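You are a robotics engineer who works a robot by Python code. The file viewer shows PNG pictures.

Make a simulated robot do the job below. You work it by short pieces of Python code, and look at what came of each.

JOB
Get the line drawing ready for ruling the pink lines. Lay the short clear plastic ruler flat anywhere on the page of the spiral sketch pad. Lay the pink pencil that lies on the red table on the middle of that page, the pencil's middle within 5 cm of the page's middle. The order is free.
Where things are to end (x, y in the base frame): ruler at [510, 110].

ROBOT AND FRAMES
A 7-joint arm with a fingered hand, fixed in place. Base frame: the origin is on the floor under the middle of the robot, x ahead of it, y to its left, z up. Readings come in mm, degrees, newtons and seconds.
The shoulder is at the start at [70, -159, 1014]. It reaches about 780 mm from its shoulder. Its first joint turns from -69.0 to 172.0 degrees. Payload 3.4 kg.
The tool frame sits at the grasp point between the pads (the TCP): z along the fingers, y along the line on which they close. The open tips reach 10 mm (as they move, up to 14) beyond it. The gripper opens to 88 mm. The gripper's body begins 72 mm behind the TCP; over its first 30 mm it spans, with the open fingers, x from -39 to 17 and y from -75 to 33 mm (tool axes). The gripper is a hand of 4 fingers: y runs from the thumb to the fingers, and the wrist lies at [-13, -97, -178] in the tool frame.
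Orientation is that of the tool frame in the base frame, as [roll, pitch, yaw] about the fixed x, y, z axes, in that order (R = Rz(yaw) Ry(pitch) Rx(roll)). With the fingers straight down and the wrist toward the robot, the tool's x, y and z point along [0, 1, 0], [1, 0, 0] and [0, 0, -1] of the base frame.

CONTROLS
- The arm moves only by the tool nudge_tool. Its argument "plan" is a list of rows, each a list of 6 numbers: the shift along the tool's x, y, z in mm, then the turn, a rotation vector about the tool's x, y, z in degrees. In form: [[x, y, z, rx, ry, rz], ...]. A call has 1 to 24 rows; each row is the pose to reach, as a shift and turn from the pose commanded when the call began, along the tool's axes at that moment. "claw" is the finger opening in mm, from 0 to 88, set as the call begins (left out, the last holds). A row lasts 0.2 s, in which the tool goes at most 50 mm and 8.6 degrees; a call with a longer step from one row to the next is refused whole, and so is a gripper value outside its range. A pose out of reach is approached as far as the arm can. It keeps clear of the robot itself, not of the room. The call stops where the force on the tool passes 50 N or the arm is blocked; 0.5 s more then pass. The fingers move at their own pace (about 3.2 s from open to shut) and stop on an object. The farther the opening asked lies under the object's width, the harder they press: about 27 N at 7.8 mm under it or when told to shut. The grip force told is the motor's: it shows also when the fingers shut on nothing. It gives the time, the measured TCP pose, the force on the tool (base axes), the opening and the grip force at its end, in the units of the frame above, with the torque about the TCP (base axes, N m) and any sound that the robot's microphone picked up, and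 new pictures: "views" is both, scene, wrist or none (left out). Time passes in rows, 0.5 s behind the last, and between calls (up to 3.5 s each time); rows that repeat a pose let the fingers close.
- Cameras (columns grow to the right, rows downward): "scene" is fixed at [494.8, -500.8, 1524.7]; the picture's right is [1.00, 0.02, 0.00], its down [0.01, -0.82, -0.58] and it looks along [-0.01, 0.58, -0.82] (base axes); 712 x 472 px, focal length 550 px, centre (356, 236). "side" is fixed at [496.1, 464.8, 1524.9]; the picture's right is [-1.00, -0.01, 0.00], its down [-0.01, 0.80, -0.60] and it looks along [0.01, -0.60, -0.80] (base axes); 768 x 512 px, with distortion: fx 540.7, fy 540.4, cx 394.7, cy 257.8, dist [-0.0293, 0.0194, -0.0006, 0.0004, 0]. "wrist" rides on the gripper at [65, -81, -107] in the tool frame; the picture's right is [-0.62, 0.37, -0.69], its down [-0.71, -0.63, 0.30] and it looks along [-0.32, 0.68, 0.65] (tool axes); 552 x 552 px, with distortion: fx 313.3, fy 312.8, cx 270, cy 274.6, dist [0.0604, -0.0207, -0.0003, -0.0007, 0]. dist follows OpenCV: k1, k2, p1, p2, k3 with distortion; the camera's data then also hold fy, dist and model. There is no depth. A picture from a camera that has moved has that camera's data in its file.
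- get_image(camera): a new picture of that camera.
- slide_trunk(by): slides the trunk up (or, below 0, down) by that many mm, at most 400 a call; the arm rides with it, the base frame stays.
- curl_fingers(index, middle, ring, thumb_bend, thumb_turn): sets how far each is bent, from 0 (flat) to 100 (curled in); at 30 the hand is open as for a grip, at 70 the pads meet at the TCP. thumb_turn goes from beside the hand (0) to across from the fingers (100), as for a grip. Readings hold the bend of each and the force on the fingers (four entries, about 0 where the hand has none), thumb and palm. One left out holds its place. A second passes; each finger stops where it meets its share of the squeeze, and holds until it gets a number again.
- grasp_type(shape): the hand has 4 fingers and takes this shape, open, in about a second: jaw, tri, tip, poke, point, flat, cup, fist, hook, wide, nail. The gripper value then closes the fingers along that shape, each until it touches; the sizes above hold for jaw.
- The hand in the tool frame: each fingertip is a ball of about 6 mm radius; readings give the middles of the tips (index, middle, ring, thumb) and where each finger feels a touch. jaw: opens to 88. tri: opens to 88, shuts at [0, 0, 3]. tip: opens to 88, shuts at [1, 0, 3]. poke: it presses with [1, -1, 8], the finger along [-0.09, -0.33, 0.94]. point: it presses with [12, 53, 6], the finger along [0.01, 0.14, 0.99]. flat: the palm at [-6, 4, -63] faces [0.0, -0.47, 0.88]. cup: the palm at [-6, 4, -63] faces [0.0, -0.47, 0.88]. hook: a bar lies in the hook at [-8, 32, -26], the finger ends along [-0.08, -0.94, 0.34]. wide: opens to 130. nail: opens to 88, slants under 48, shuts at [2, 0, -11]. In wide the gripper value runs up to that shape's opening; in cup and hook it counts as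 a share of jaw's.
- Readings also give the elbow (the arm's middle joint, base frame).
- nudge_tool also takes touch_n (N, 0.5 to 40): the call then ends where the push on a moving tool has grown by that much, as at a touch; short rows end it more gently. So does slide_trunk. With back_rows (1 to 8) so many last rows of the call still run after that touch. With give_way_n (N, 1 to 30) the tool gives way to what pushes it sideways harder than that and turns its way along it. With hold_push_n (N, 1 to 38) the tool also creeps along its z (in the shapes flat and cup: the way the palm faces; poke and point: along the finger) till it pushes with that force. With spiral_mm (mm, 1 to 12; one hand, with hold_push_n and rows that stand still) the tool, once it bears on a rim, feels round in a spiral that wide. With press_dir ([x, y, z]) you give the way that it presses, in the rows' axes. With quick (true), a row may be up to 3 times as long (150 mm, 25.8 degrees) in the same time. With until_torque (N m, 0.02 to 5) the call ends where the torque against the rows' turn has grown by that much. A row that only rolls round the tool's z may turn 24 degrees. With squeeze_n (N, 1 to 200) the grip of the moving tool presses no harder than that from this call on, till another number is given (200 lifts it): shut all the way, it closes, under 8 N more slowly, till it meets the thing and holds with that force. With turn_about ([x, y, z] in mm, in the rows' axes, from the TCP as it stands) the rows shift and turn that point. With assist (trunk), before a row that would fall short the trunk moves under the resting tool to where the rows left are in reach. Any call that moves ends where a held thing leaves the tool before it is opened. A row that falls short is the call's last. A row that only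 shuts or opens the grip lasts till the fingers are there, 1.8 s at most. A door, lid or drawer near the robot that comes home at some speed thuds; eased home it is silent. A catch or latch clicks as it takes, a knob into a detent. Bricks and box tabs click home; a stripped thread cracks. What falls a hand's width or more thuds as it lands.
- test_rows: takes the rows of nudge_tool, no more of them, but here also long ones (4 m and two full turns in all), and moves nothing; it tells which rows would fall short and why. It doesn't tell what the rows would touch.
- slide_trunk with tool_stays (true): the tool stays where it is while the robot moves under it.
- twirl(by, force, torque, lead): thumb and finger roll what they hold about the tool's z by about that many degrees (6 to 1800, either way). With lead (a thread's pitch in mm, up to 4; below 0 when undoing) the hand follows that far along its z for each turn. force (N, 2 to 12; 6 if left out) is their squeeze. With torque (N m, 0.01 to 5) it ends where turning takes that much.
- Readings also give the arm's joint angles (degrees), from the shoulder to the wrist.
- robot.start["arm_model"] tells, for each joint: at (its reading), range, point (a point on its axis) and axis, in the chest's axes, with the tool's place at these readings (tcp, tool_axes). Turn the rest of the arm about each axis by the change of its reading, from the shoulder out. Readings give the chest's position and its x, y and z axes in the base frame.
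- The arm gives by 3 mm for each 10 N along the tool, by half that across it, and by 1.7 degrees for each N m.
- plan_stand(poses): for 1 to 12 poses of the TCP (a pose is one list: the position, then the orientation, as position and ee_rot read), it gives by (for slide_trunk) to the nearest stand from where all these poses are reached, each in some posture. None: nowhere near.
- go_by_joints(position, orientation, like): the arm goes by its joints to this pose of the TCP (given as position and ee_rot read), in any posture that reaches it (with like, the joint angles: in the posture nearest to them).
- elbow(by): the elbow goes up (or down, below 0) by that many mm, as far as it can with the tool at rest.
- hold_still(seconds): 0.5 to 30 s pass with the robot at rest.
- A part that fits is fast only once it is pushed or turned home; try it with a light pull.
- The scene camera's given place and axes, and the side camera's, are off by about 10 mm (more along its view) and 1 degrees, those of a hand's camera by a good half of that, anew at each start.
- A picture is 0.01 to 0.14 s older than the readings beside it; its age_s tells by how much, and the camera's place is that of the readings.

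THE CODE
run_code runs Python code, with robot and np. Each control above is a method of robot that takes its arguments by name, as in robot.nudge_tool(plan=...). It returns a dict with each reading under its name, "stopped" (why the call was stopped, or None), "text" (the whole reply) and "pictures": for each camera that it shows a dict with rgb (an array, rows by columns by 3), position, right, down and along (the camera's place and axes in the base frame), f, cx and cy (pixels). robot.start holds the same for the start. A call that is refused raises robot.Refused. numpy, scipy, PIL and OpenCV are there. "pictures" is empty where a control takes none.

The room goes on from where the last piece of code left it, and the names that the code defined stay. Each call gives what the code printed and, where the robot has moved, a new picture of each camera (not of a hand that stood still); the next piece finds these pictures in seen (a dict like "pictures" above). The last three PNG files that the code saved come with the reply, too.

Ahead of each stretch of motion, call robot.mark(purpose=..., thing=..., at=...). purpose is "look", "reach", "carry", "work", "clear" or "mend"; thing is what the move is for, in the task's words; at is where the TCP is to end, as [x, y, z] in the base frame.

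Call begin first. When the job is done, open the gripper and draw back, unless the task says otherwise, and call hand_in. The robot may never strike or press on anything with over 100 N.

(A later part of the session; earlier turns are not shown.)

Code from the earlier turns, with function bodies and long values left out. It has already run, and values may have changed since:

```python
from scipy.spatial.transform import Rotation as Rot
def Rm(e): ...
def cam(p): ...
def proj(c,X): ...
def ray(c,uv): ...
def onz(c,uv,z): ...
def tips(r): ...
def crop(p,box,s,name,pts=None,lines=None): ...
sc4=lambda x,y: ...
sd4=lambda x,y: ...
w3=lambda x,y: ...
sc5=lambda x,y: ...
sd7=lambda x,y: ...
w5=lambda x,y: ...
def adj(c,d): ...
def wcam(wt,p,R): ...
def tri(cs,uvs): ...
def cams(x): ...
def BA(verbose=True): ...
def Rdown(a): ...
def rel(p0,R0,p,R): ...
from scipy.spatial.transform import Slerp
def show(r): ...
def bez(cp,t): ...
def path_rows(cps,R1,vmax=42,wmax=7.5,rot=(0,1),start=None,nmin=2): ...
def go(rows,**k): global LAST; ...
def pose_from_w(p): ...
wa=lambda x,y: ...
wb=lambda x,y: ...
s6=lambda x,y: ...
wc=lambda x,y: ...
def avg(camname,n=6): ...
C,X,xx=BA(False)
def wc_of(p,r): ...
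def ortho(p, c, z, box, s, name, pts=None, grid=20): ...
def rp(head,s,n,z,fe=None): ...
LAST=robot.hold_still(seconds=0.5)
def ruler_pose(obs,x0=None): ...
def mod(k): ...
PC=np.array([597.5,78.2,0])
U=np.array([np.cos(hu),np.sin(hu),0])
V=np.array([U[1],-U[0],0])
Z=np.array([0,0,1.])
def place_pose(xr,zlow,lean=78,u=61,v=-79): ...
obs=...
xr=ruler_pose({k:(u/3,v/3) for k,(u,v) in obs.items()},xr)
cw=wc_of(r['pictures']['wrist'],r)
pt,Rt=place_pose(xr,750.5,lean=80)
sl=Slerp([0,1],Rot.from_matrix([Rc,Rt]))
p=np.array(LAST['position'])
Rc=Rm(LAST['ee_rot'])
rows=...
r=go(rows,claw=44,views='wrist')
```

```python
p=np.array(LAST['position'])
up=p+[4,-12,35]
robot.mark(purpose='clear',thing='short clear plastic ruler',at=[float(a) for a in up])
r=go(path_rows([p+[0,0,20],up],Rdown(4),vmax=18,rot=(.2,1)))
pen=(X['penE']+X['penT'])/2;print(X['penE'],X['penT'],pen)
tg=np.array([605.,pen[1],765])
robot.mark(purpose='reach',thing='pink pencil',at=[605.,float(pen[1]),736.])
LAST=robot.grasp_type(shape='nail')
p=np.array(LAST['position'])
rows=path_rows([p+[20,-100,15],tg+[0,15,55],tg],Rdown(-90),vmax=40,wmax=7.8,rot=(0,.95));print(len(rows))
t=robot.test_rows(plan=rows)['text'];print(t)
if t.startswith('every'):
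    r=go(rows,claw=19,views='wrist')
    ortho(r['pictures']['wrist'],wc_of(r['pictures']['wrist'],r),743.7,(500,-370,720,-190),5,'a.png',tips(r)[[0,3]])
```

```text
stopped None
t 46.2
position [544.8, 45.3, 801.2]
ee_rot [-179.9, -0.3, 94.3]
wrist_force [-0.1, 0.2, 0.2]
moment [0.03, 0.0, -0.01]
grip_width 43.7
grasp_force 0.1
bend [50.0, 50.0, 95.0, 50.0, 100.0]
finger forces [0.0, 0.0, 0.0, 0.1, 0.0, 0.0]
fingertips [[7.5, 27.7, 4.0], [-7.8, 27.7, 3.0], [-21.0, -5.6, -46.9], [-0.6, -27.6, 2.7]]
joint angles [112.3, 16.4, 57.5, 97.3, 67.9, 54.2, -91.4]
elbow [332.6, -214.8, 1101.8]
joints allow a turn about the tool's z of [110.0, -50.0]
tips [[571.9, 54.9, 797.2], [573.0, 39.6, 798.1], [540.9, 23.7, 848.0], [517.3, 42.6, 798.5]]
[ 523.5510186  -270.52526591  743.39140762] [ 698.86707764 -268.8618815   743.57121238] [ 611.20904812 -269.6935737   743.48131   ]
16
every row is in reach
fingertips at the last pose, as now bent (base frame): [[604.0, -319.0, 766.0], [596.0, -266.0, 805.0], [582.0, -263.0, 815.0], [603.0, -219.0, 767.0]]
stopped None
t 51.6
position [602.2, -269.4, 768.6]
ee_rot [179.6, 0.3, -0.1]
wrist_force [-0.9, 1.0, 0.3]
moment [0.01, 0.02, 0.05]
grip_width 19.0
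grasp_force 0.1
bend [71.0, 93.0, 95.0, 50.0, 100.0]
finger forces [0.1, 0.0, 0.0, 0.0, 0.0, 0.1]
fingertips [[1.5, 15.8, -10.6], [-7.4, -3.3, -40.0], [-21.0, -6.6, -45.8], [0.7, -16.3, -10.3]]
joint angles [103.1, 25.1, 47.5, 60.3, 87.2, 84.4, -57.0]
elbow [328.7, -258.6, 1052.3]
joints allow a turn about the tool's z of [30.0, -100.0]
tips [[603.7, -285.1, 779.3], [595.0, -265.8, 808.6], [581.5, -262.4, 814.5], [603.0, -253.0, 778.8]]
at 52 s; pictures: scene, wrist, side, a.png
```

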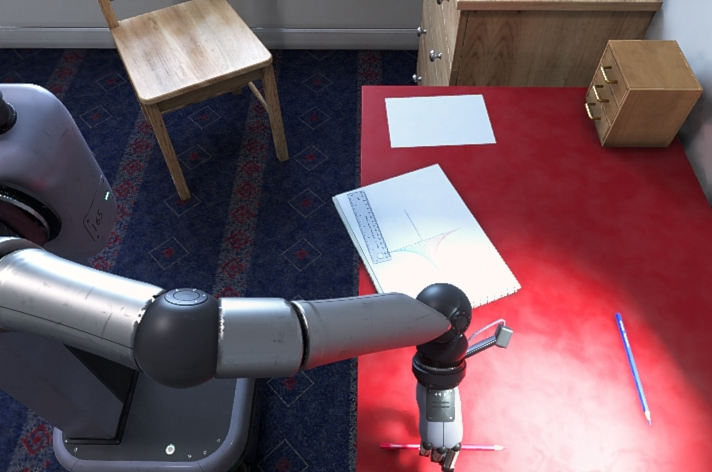

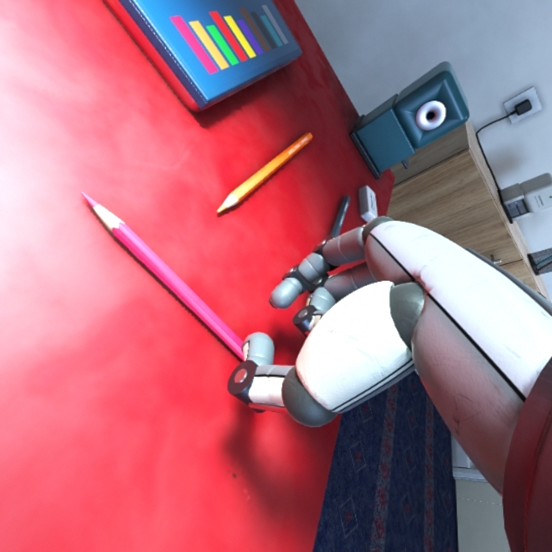

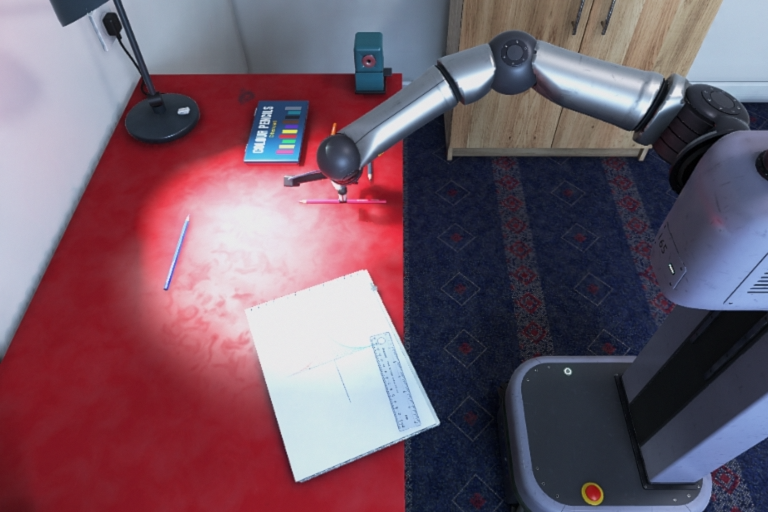

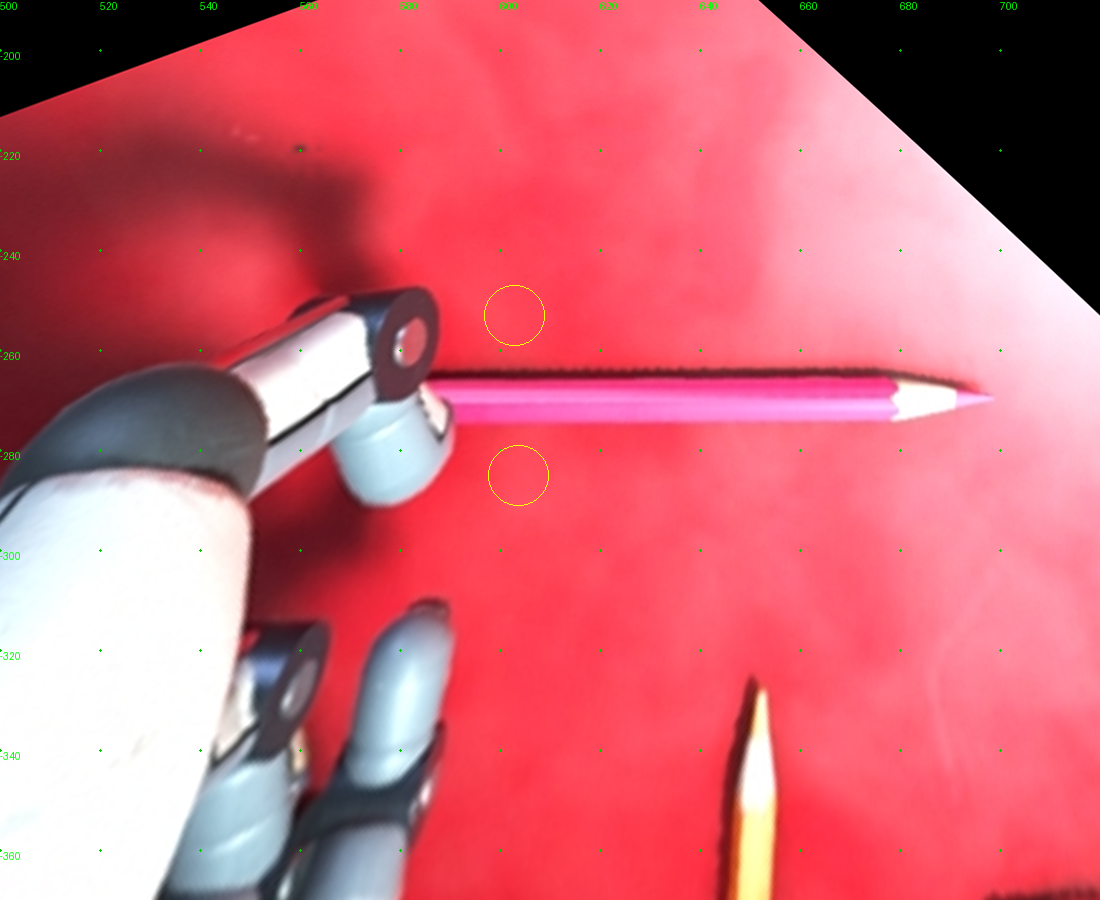

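```python
r=go(path_rows([[604,-270.3,738.5]],Rdown(-89.6),vmax=12))
dz=max(0,r['position'][2]-737.5)
dy=float(np.clip(r['position'][1]+270.3,-2,2))
r=go([[0,dy,dz,0,0,0]]*5,hold_push_n=3)
```

```text
stopped None
t 52.7
position [604.5, -269.1, 738.5]
ee_rot [-179.7, -0.2, 0.3]
wrist_force [-1.1, -0.5, 0.2]
moment [-0.01, 0.0, 0.0]
grip_width 19.0
grasp_force 0.1
bend [71.0, 93.0, 95.0, 50.0, 100.0]
finger forces [0.0, 0.0, 0.0, 0.1, 0.1, 0.0]
fingertips [[1.5, 15.8, -10.6], [-7.4, -3.3, -40.0], [-21.0, -6.6, -45.8], [0.7, -16.3, -10.3]]
joint angles [99.2, 24.2, 47.2, 57.6, 86.5, 80.9, -56.6]
elbow [333.1, -254.9, 1037.4]
joints allow a turn about the tool's z of [20.0, -90.0]
tips [[606.0, -284.9, 749.0], [596.9, -266.0, 778.5], [583.3, -262.9, 784.3], [605.1, -252.9, 748.9]]
stopped None
t 54.0
position [605.0, -272.1, 736.1]
ee_rot [-179.9, -0.3, 0.4]
wrist_force [1.1, 0.1, 3.3]
moment [-0.01, -0.03, 0.03]
grip_width 19.7
grasp_force 0.0
bend [72.0, 93.0, 95.0, 50.0, 100.0]
finger forces [2.0, 0.0, 0.0, 0.1, 1.1, 0.0]
fingertips [[2.2, 15.1, -11.0], [-7.4, -3.3, -40.0], [-21.0, -6.6, -45.8], [2.2, -16.5, -11.0]]
joint angles [98.7, 24.2, 47.1, 57.4, 86.3, 80.5, -56.5]
elbow [332.6, -257.2, 1035.8]
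mean force [0.35, 0.16, 1.91]
touch [[4.3, 12.4, -4.6], None, None, [-1.3, -13.7, -5.7]]
joints allow a turn about the tool's z of [20.0, -90.0]
tips [[607.2, -287.2, 747.1], [597.4, -268.9, 776.1], [583.7, -265.7, 781.8], [607.0, -255.6, 747.1]]
at 54 s; pictures: scene, wrist, side
```

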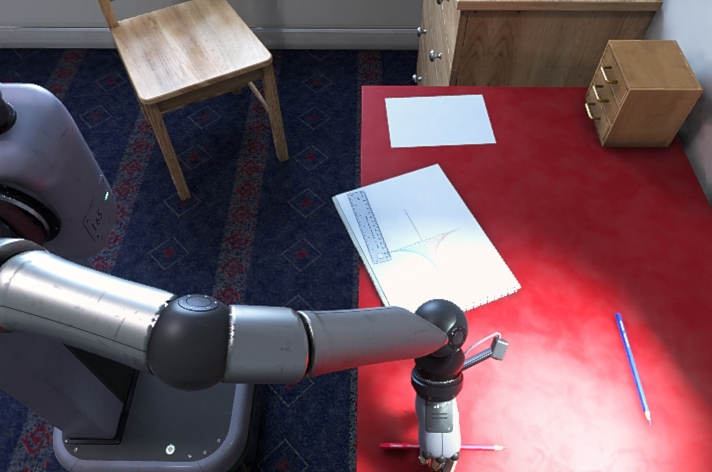

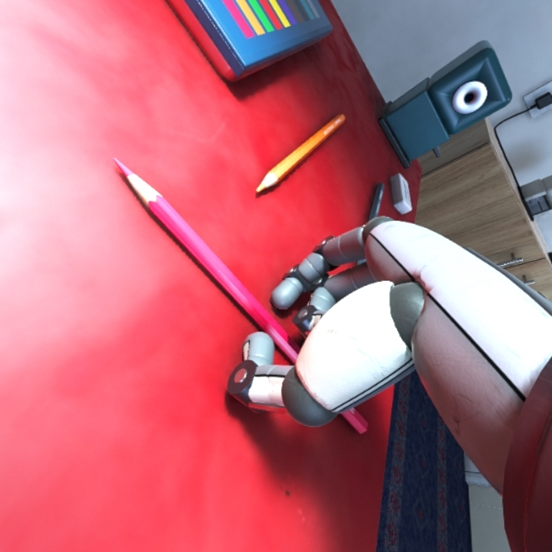

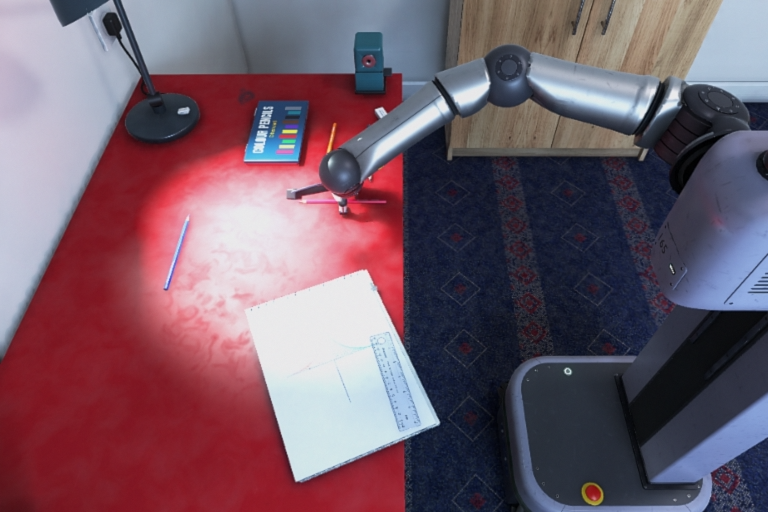

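```python
r=go([[0,0,0,0,0,0]]*4,claw=0,squeeze_n=5,hold_push_n=3,views='wrist')
crop(r['pictures']['wrist'],(190,250,350,430),6,'a.png')
```

```text
stopped None
t 56.0
position [604.6, -272.2, 736.0]
ee_rot [-179.8, -0.2, 0.4]
wrist_force [-0.6, 0.5, 2.6]
moment [0.0, -0.02, 0.03]
grip_width 2.9
grasp_force 5.0
bend [76.0, 98.0, 99.0, 50.0, 100.0]
finger forces [4.4, 0.1, 0.0, 0.1, 4.8, 0.0]
fingertips [[4.4, 4.4, -11.0], [-7.2, -2.8, -45.7], [-20.5, -5.2, -51.4], [2.0, -11.0, -11.6]]
joint angles [98.7, 24.2, 47.1, 57.4, 86.4, 80.5, -56.5]
elbow [332.6, -257.2, 1035.8]
mean force [-0.41, 0.48, 2.78]
touch [[4.5, 0.7, -8.7], None, None, [3.4, -6.5, -9.4]]
joints allow a turn about the tool's z of [20.0, -90.0]
tips [[609.0, -276.6, 747.0], [597.2, -269.6, 781.7], [583.9, -267.3, 787.3], [606.5, -261.2, 747.6]]
at 56 s; pictures: scene, wrist, side, a.png
```

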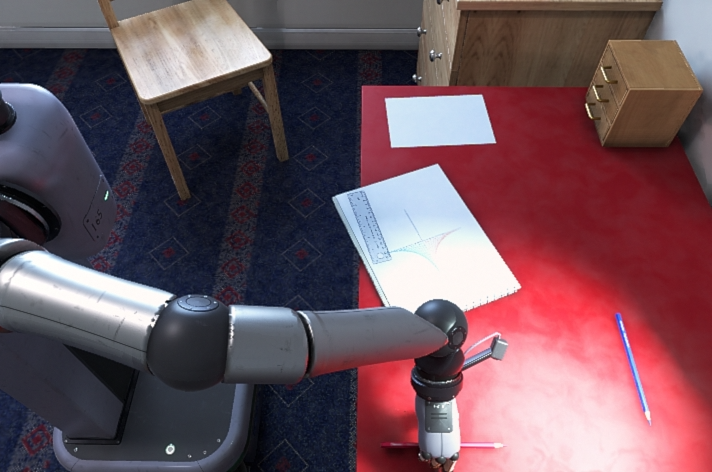

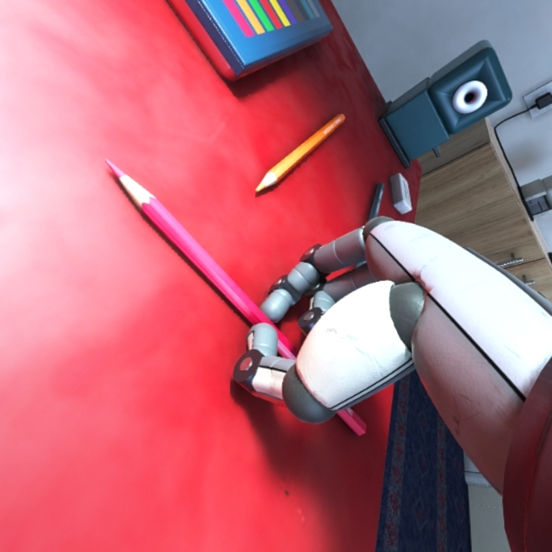

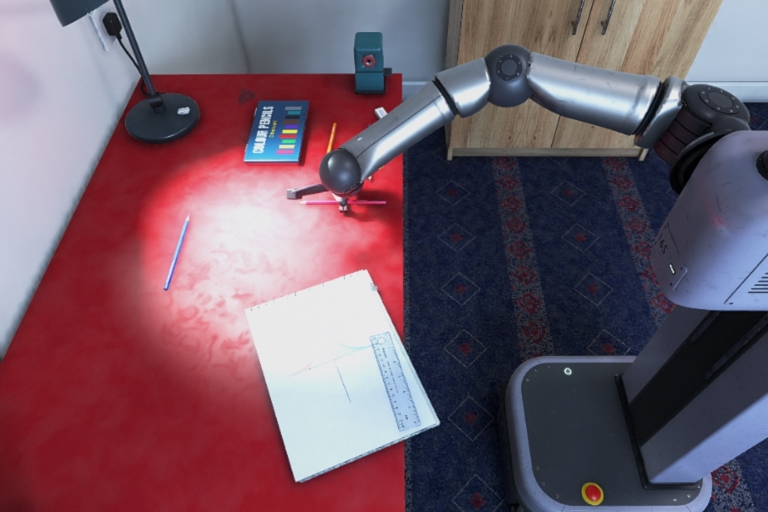

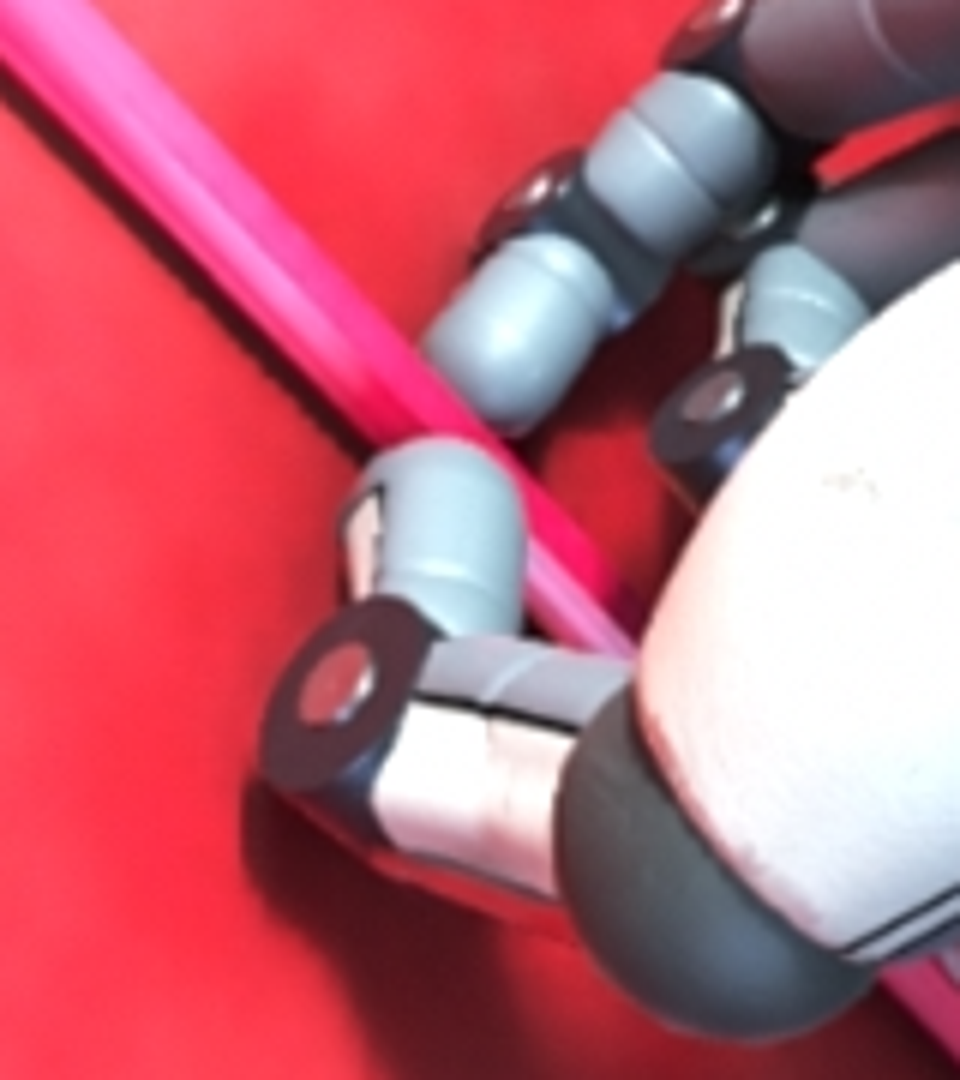

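```python
p=np.array(LAST['position'])
robot.mark(purpose='carry',thing='pink pencil',at=[float(p[0]),float(p[1]),float(p[2]+28)])
r=go([[0,0,-z,0,0,0] for z in (4,12,20,28)],views='wrist')
crop(r['pictures']['wrist'],(190,250,350,430),6,'a.png')
```

```text
stopped None
t 57.4
position [604.6, -271.6, 761.6]
ee_rot [-179.8, -0.2, 0.4]
wrist_force [0.2, 0.4, -0.3]
moment [0.01, -0.01, 0.02]
grip_width 2.2
grasp_force 4.4
bend [76.0, 100.0, 100.0, 50.0, 100.0]
finger forces [3.6, 0.0, 0.0, 0.1, 3.3, 0.0]
fingertips [[3.2, 3.4, -11.1], [-7.0, -1.6, -48.4], [-21.1, -5.4, -52.6], [2.0, -11.0, -11.6]]
joint angles [102.2, 25.4, 47.4, 59.7, 86.9, 82.7, -57.3]
elbow [329.6, -261.0, 1049.1]
touch [[0.8, -0.3, -7.3], None, None, [2.4, -7.0, -8.7]]
joints allow a turn about the tool's z of [30.0, -90.0]
tips [[607.8, -275.0, 772.7], [597.4, -270.2, 810.0], [583.3, -266.5, 814.1], [606.5, -260.6, 773.2]]
at 57 s; pictures: scene, wrist, side, a.png
```

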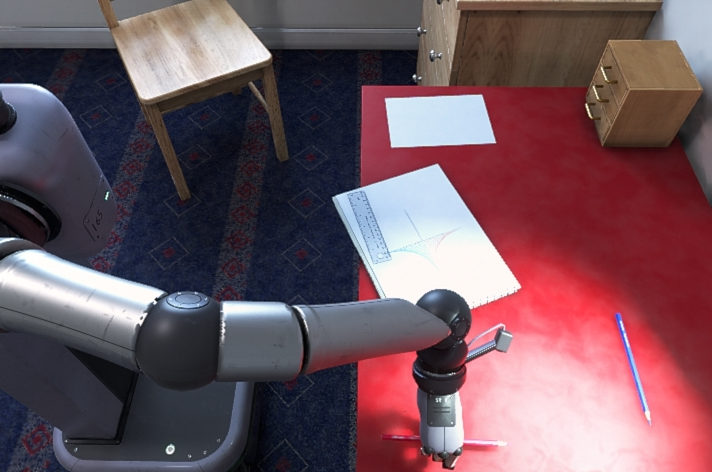

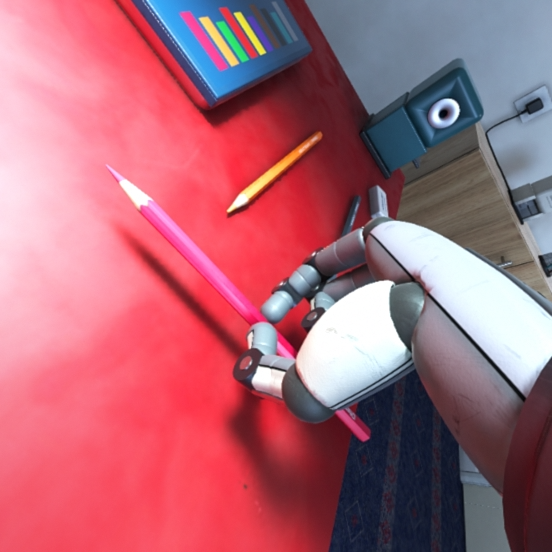

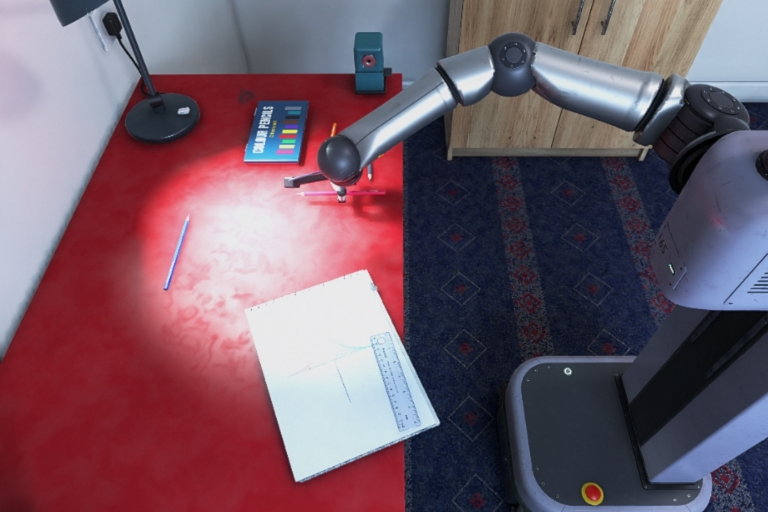

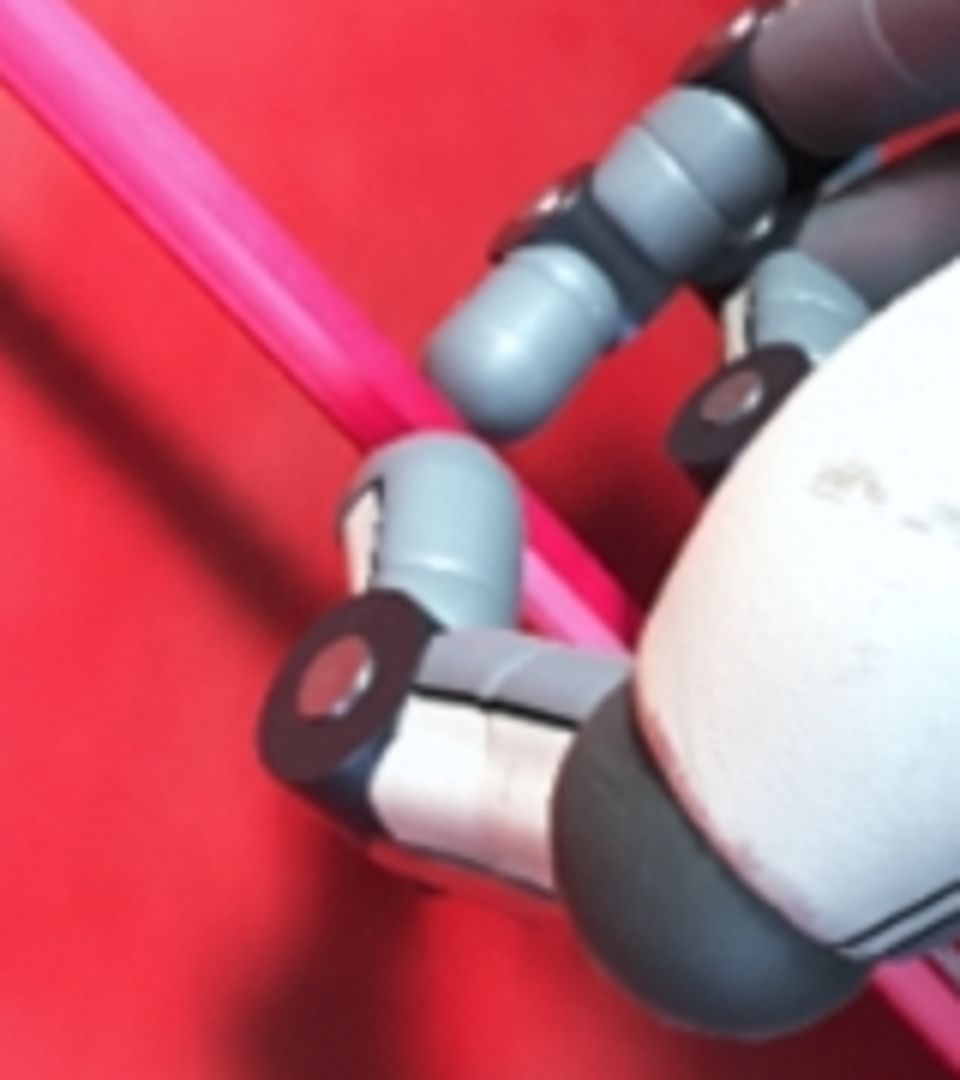

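```python
Rp=Rdown(-8)
pt=PC-Rp@np.array([6.5,-3.6,0]);pt[2]=756
p=np.array(LAST['position'])
rows=path_rows([p+[0,40,22],p+[0,170,22],pt+[0,-30,22],pt],Rp,vmax=32,wmax=7.5);print(len(rows))
robot.mark(purpose='carry',thing='pink pencil',at=[float(pt[0]),float(pt[1]),748.])
r=go(rows,views='wrist')
```

```text
14
stopped None
t 61.3
position [599.4, 71.5, 755.6]
ee_rot [179.9, 0.0, 82.1]
wrist_force [0.0, -0.4, 0.2]
moment [0.02, 0.01, -0.02]
grip_width 1.7
grasp_force 5.3
bend [76.0, 100.0, 100.0, 50.0, 100.0]
finger forces [3.7, 0.0, 0.0, 0.0, 3.4, 0.0]
fingertips [[3.2, 3.4, -11.1], [-7.0, -1.6, -48.4], [-20.7, -3.6, -54.0], [2.0, -11.0, -11.6]]
joint angles [102.9, 1.7, 54.7, 72.5, 72.2, 55.4, -88.5]
elbow [345.6, -147.2, 1060.0]
touch [[0.1, 0.0, -7.1], None, None, [1.2, -6.6, -8.9]]
joints allow a turn about the tool's z of [50.0, -50.0]
tips [[603.2, 74.2, 766.7], [596.8, 64.8, 804.0], [592.9, 51.5, 809.6], [588.8, 75.0, 767.2]]
at 61 s; pictures: scene, wrist, side
```

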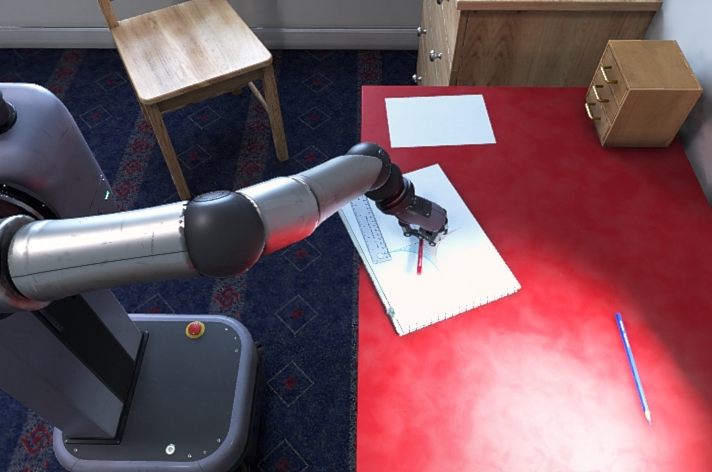

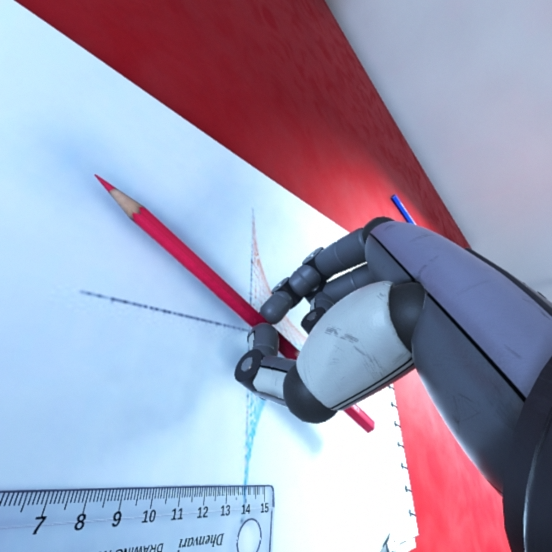

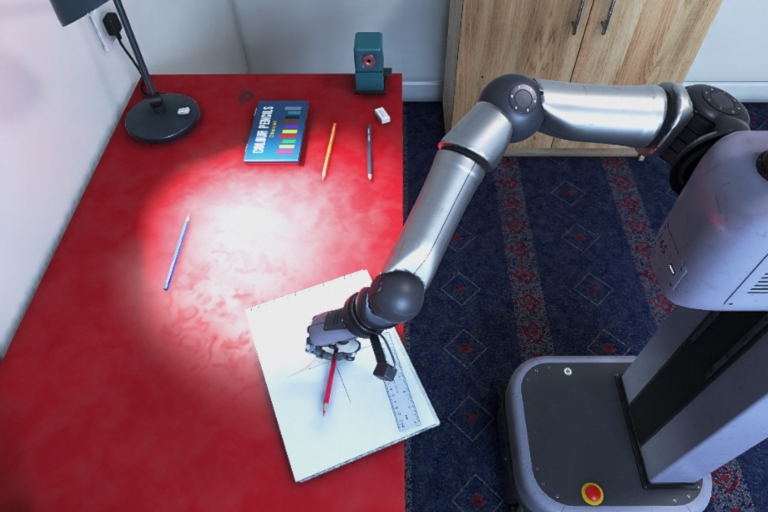

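```python
r=go([[0,0,z,0,0,0] for z in (3,5.5,7,8,9)],touch_n=2)
```

```text
stopped None
t 62.6
position [598.8, 70.8, 746.2]
ee_rot [179.9, 0.0, 82.1]
wrist_force [-0.3, 0.5, 0.0]
moment [0.0, 0.03, 0.01]
grip_width 1.7
grasp_force 4.7
bend [76.0, 100.0, 100.0, 50.0, 100.0]
finger forces [4.0, 0.0, 0.0, 0.0, 3.8, 0.0]
fingertips [[3.2, 3.4, -11.1], [-7.0, -1.6, -48.4], [-20.7, -3.6, -54.0], [0.8, -11.5, -12.3]]
joint angles [102.0, 1.5, 54.1, 72.2, 71.5, 54.7, -87.9]
elbow [347.3, -143.7, 1055.3]
touch [[1.0, -0.1, -7.5], None, None, [0.7, -6.8, -9.1]]
joints allow a turn about the tool's z of [50.0, -50.0]
tips [[602.6, 73.5, 757.3], [596.2, 64.1, 794.6], [592.3, 50.8, 800.2], [587.5, 73.2, 758.5]]
at 63 s; pictures: scene, wrist, side
```

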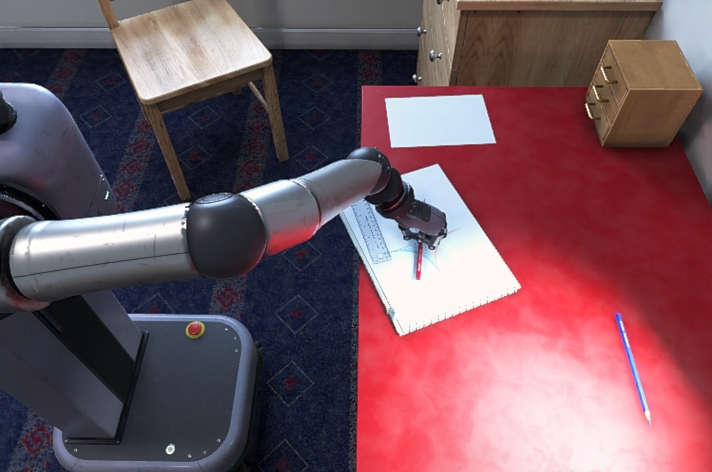

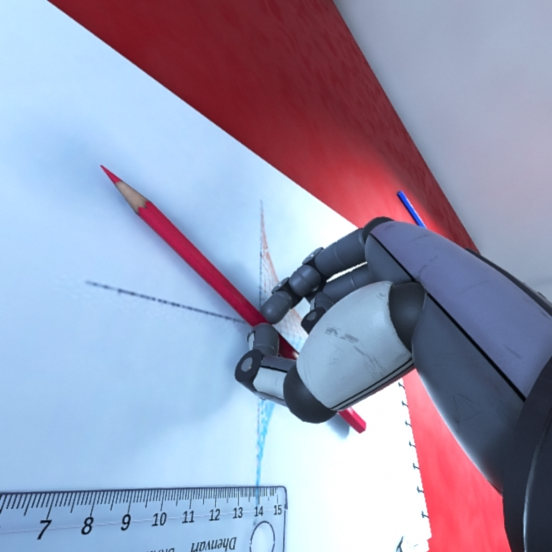

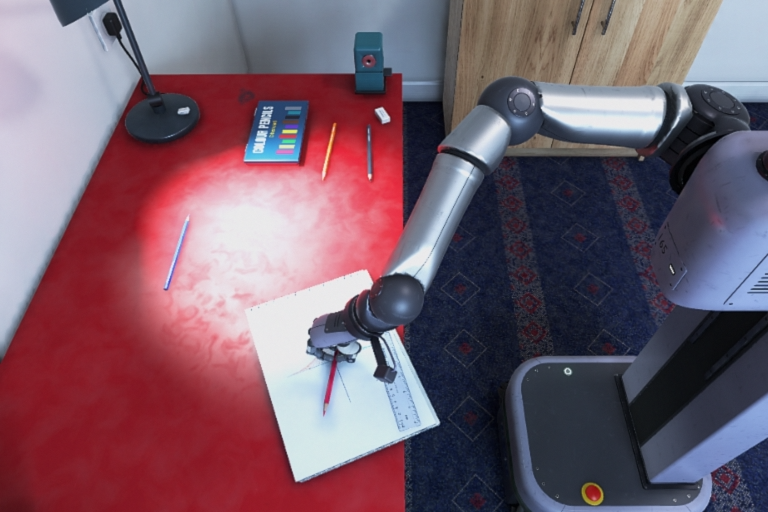

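```python
p=np.array(LAST['position'])
end=np.array([500.,-10,900])
robot.mark(purpose='clear',thing='pink pencil',at=[float(a) for a in end])
rows=[[0,0,0,0,0,0],[0,0,-.5,0,0,0],[0,0,-1,0,0,0]]+path_rows([p+[0,0,70],p+[-20,-15,125],end],Rdown(-15),vmax=36)
r=go(rows,claw=44)
SD=avg('side',3);SC=avg('scene',3)
ortho(SD,C['side'],752.5,(410,-130,780,280),3,'a.png')
ortho(SC,C['scene'],752.5,(410,-130,780,280),3,'b.png')
```

```text
stopped None
t 66.3
position [500.1, -9.5, 901.6]
ee_rot [179.9, -0.1, 75.0]
wrist_force [0.1, -0.1, -0.2]
moment [-0.01, 0.01, 0.0]
grip_width 43.7
grasp_force 0.1
bend [57.0, 93.0, 95.0, 38.0, 100.0]
finger forces [0.0, 0.0, 0.0, 0.1, 0.0, 0.1]
fingertips [[0.1, 26.4, -10.5], [-7.1, -3.3, -39.1], [-22.0, -6.4, -47.3], [0.6, -28.4, -11.3]]
joint angles [128.1, 24.3, 60.7, 109.7, 81.0, 71.6, -80.8]
elbow [288.1, -251.6, 1162.8]
joints allow a turn about the tool's z of [310.0, -60.0]
tips [[525.6, -16.2, 912.1], [495.0, -15.6, 940.7], [488.1, -29.2, 948.9], [472.8, -1.6, 912.9]]
at 66 s; pictures: scene, wrist, side, a.png, b.png
```

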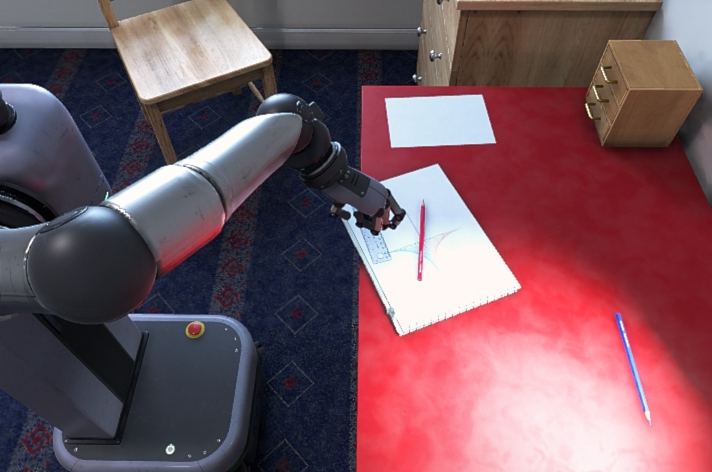

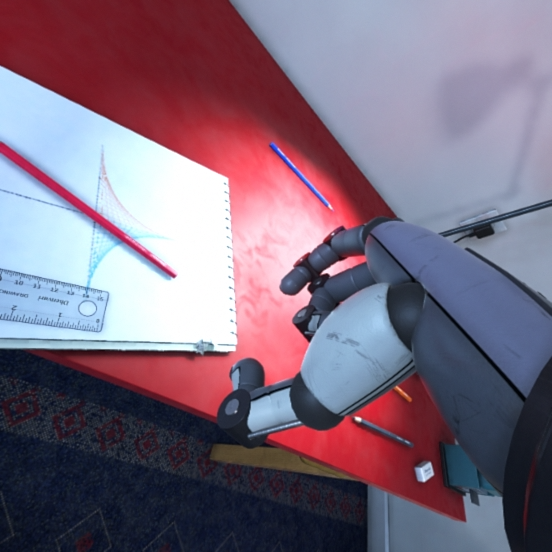

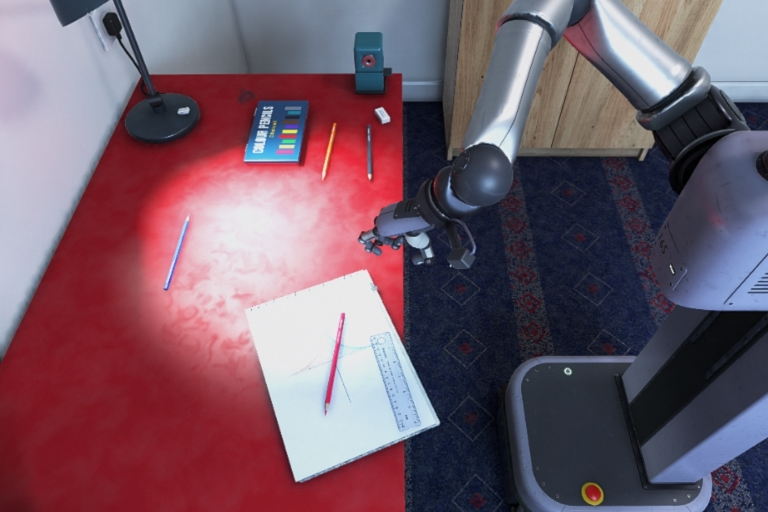

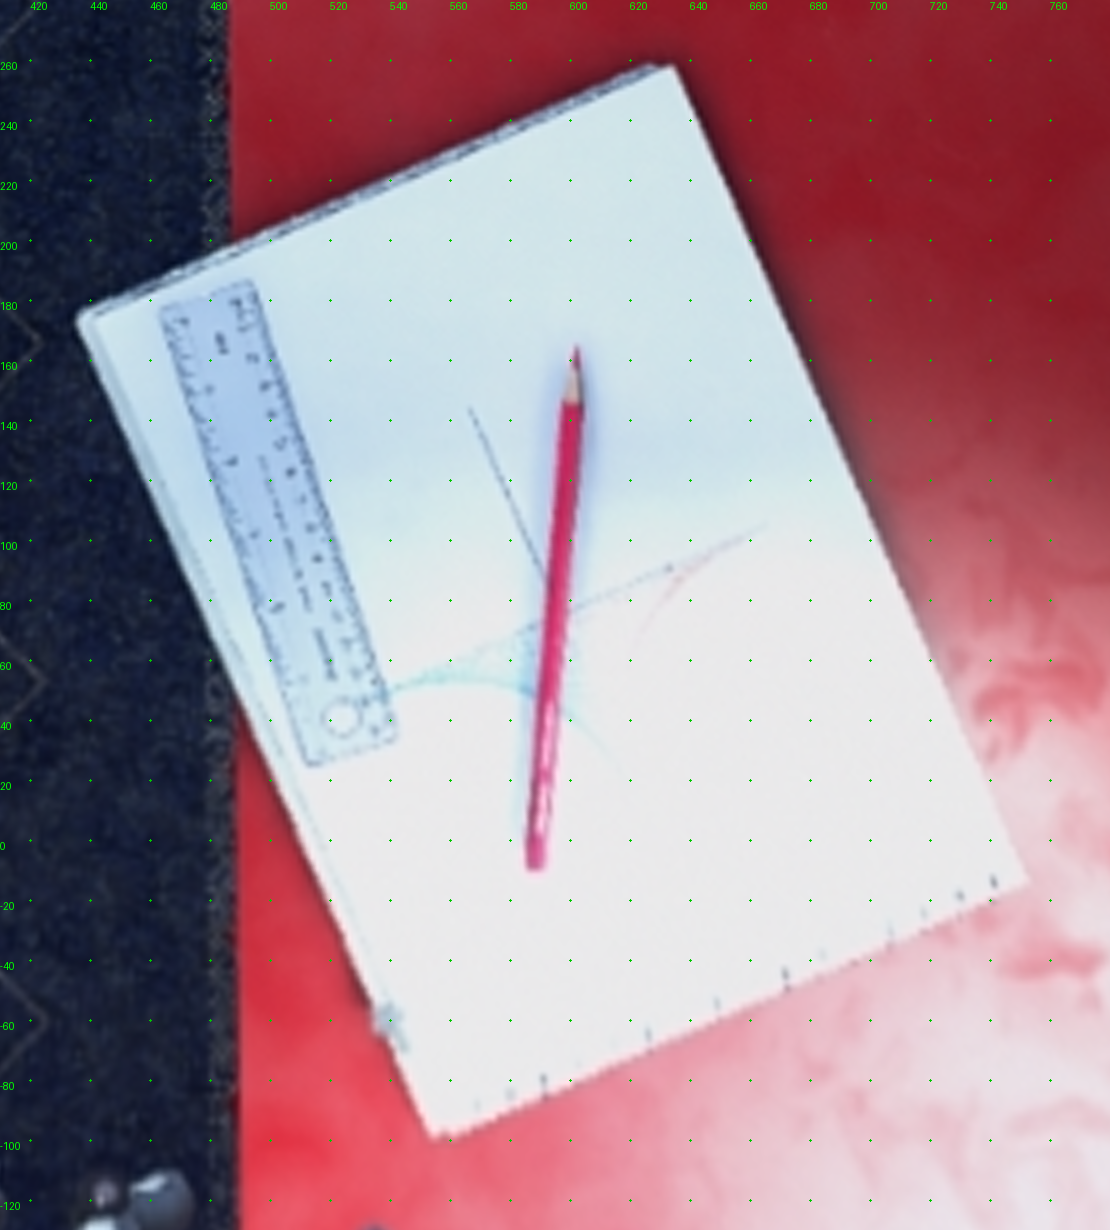

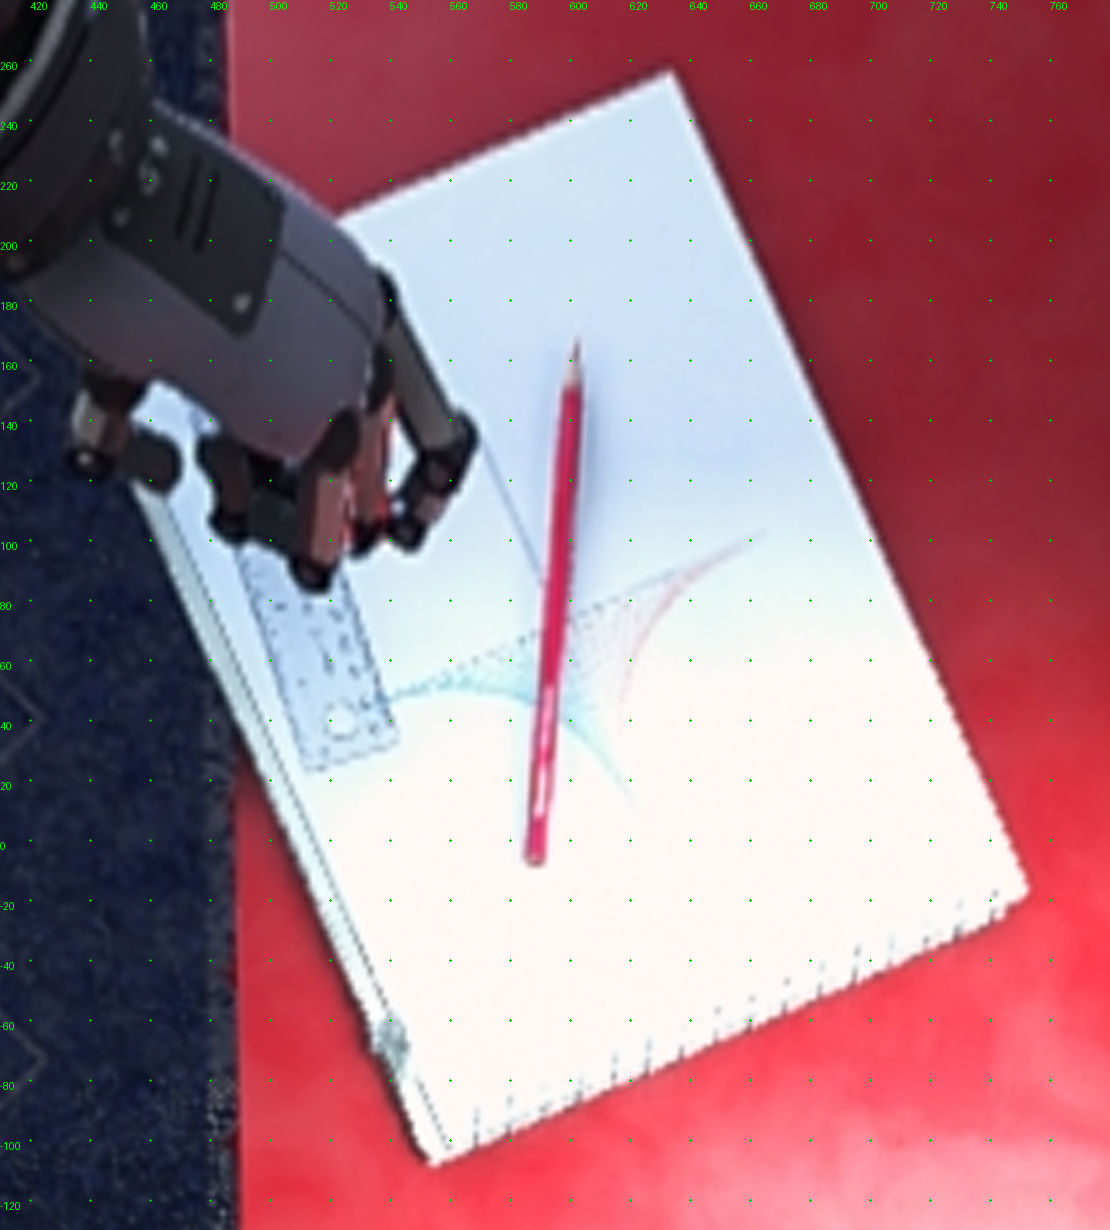

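Request:
hand_in()

```text
Handed in.
```

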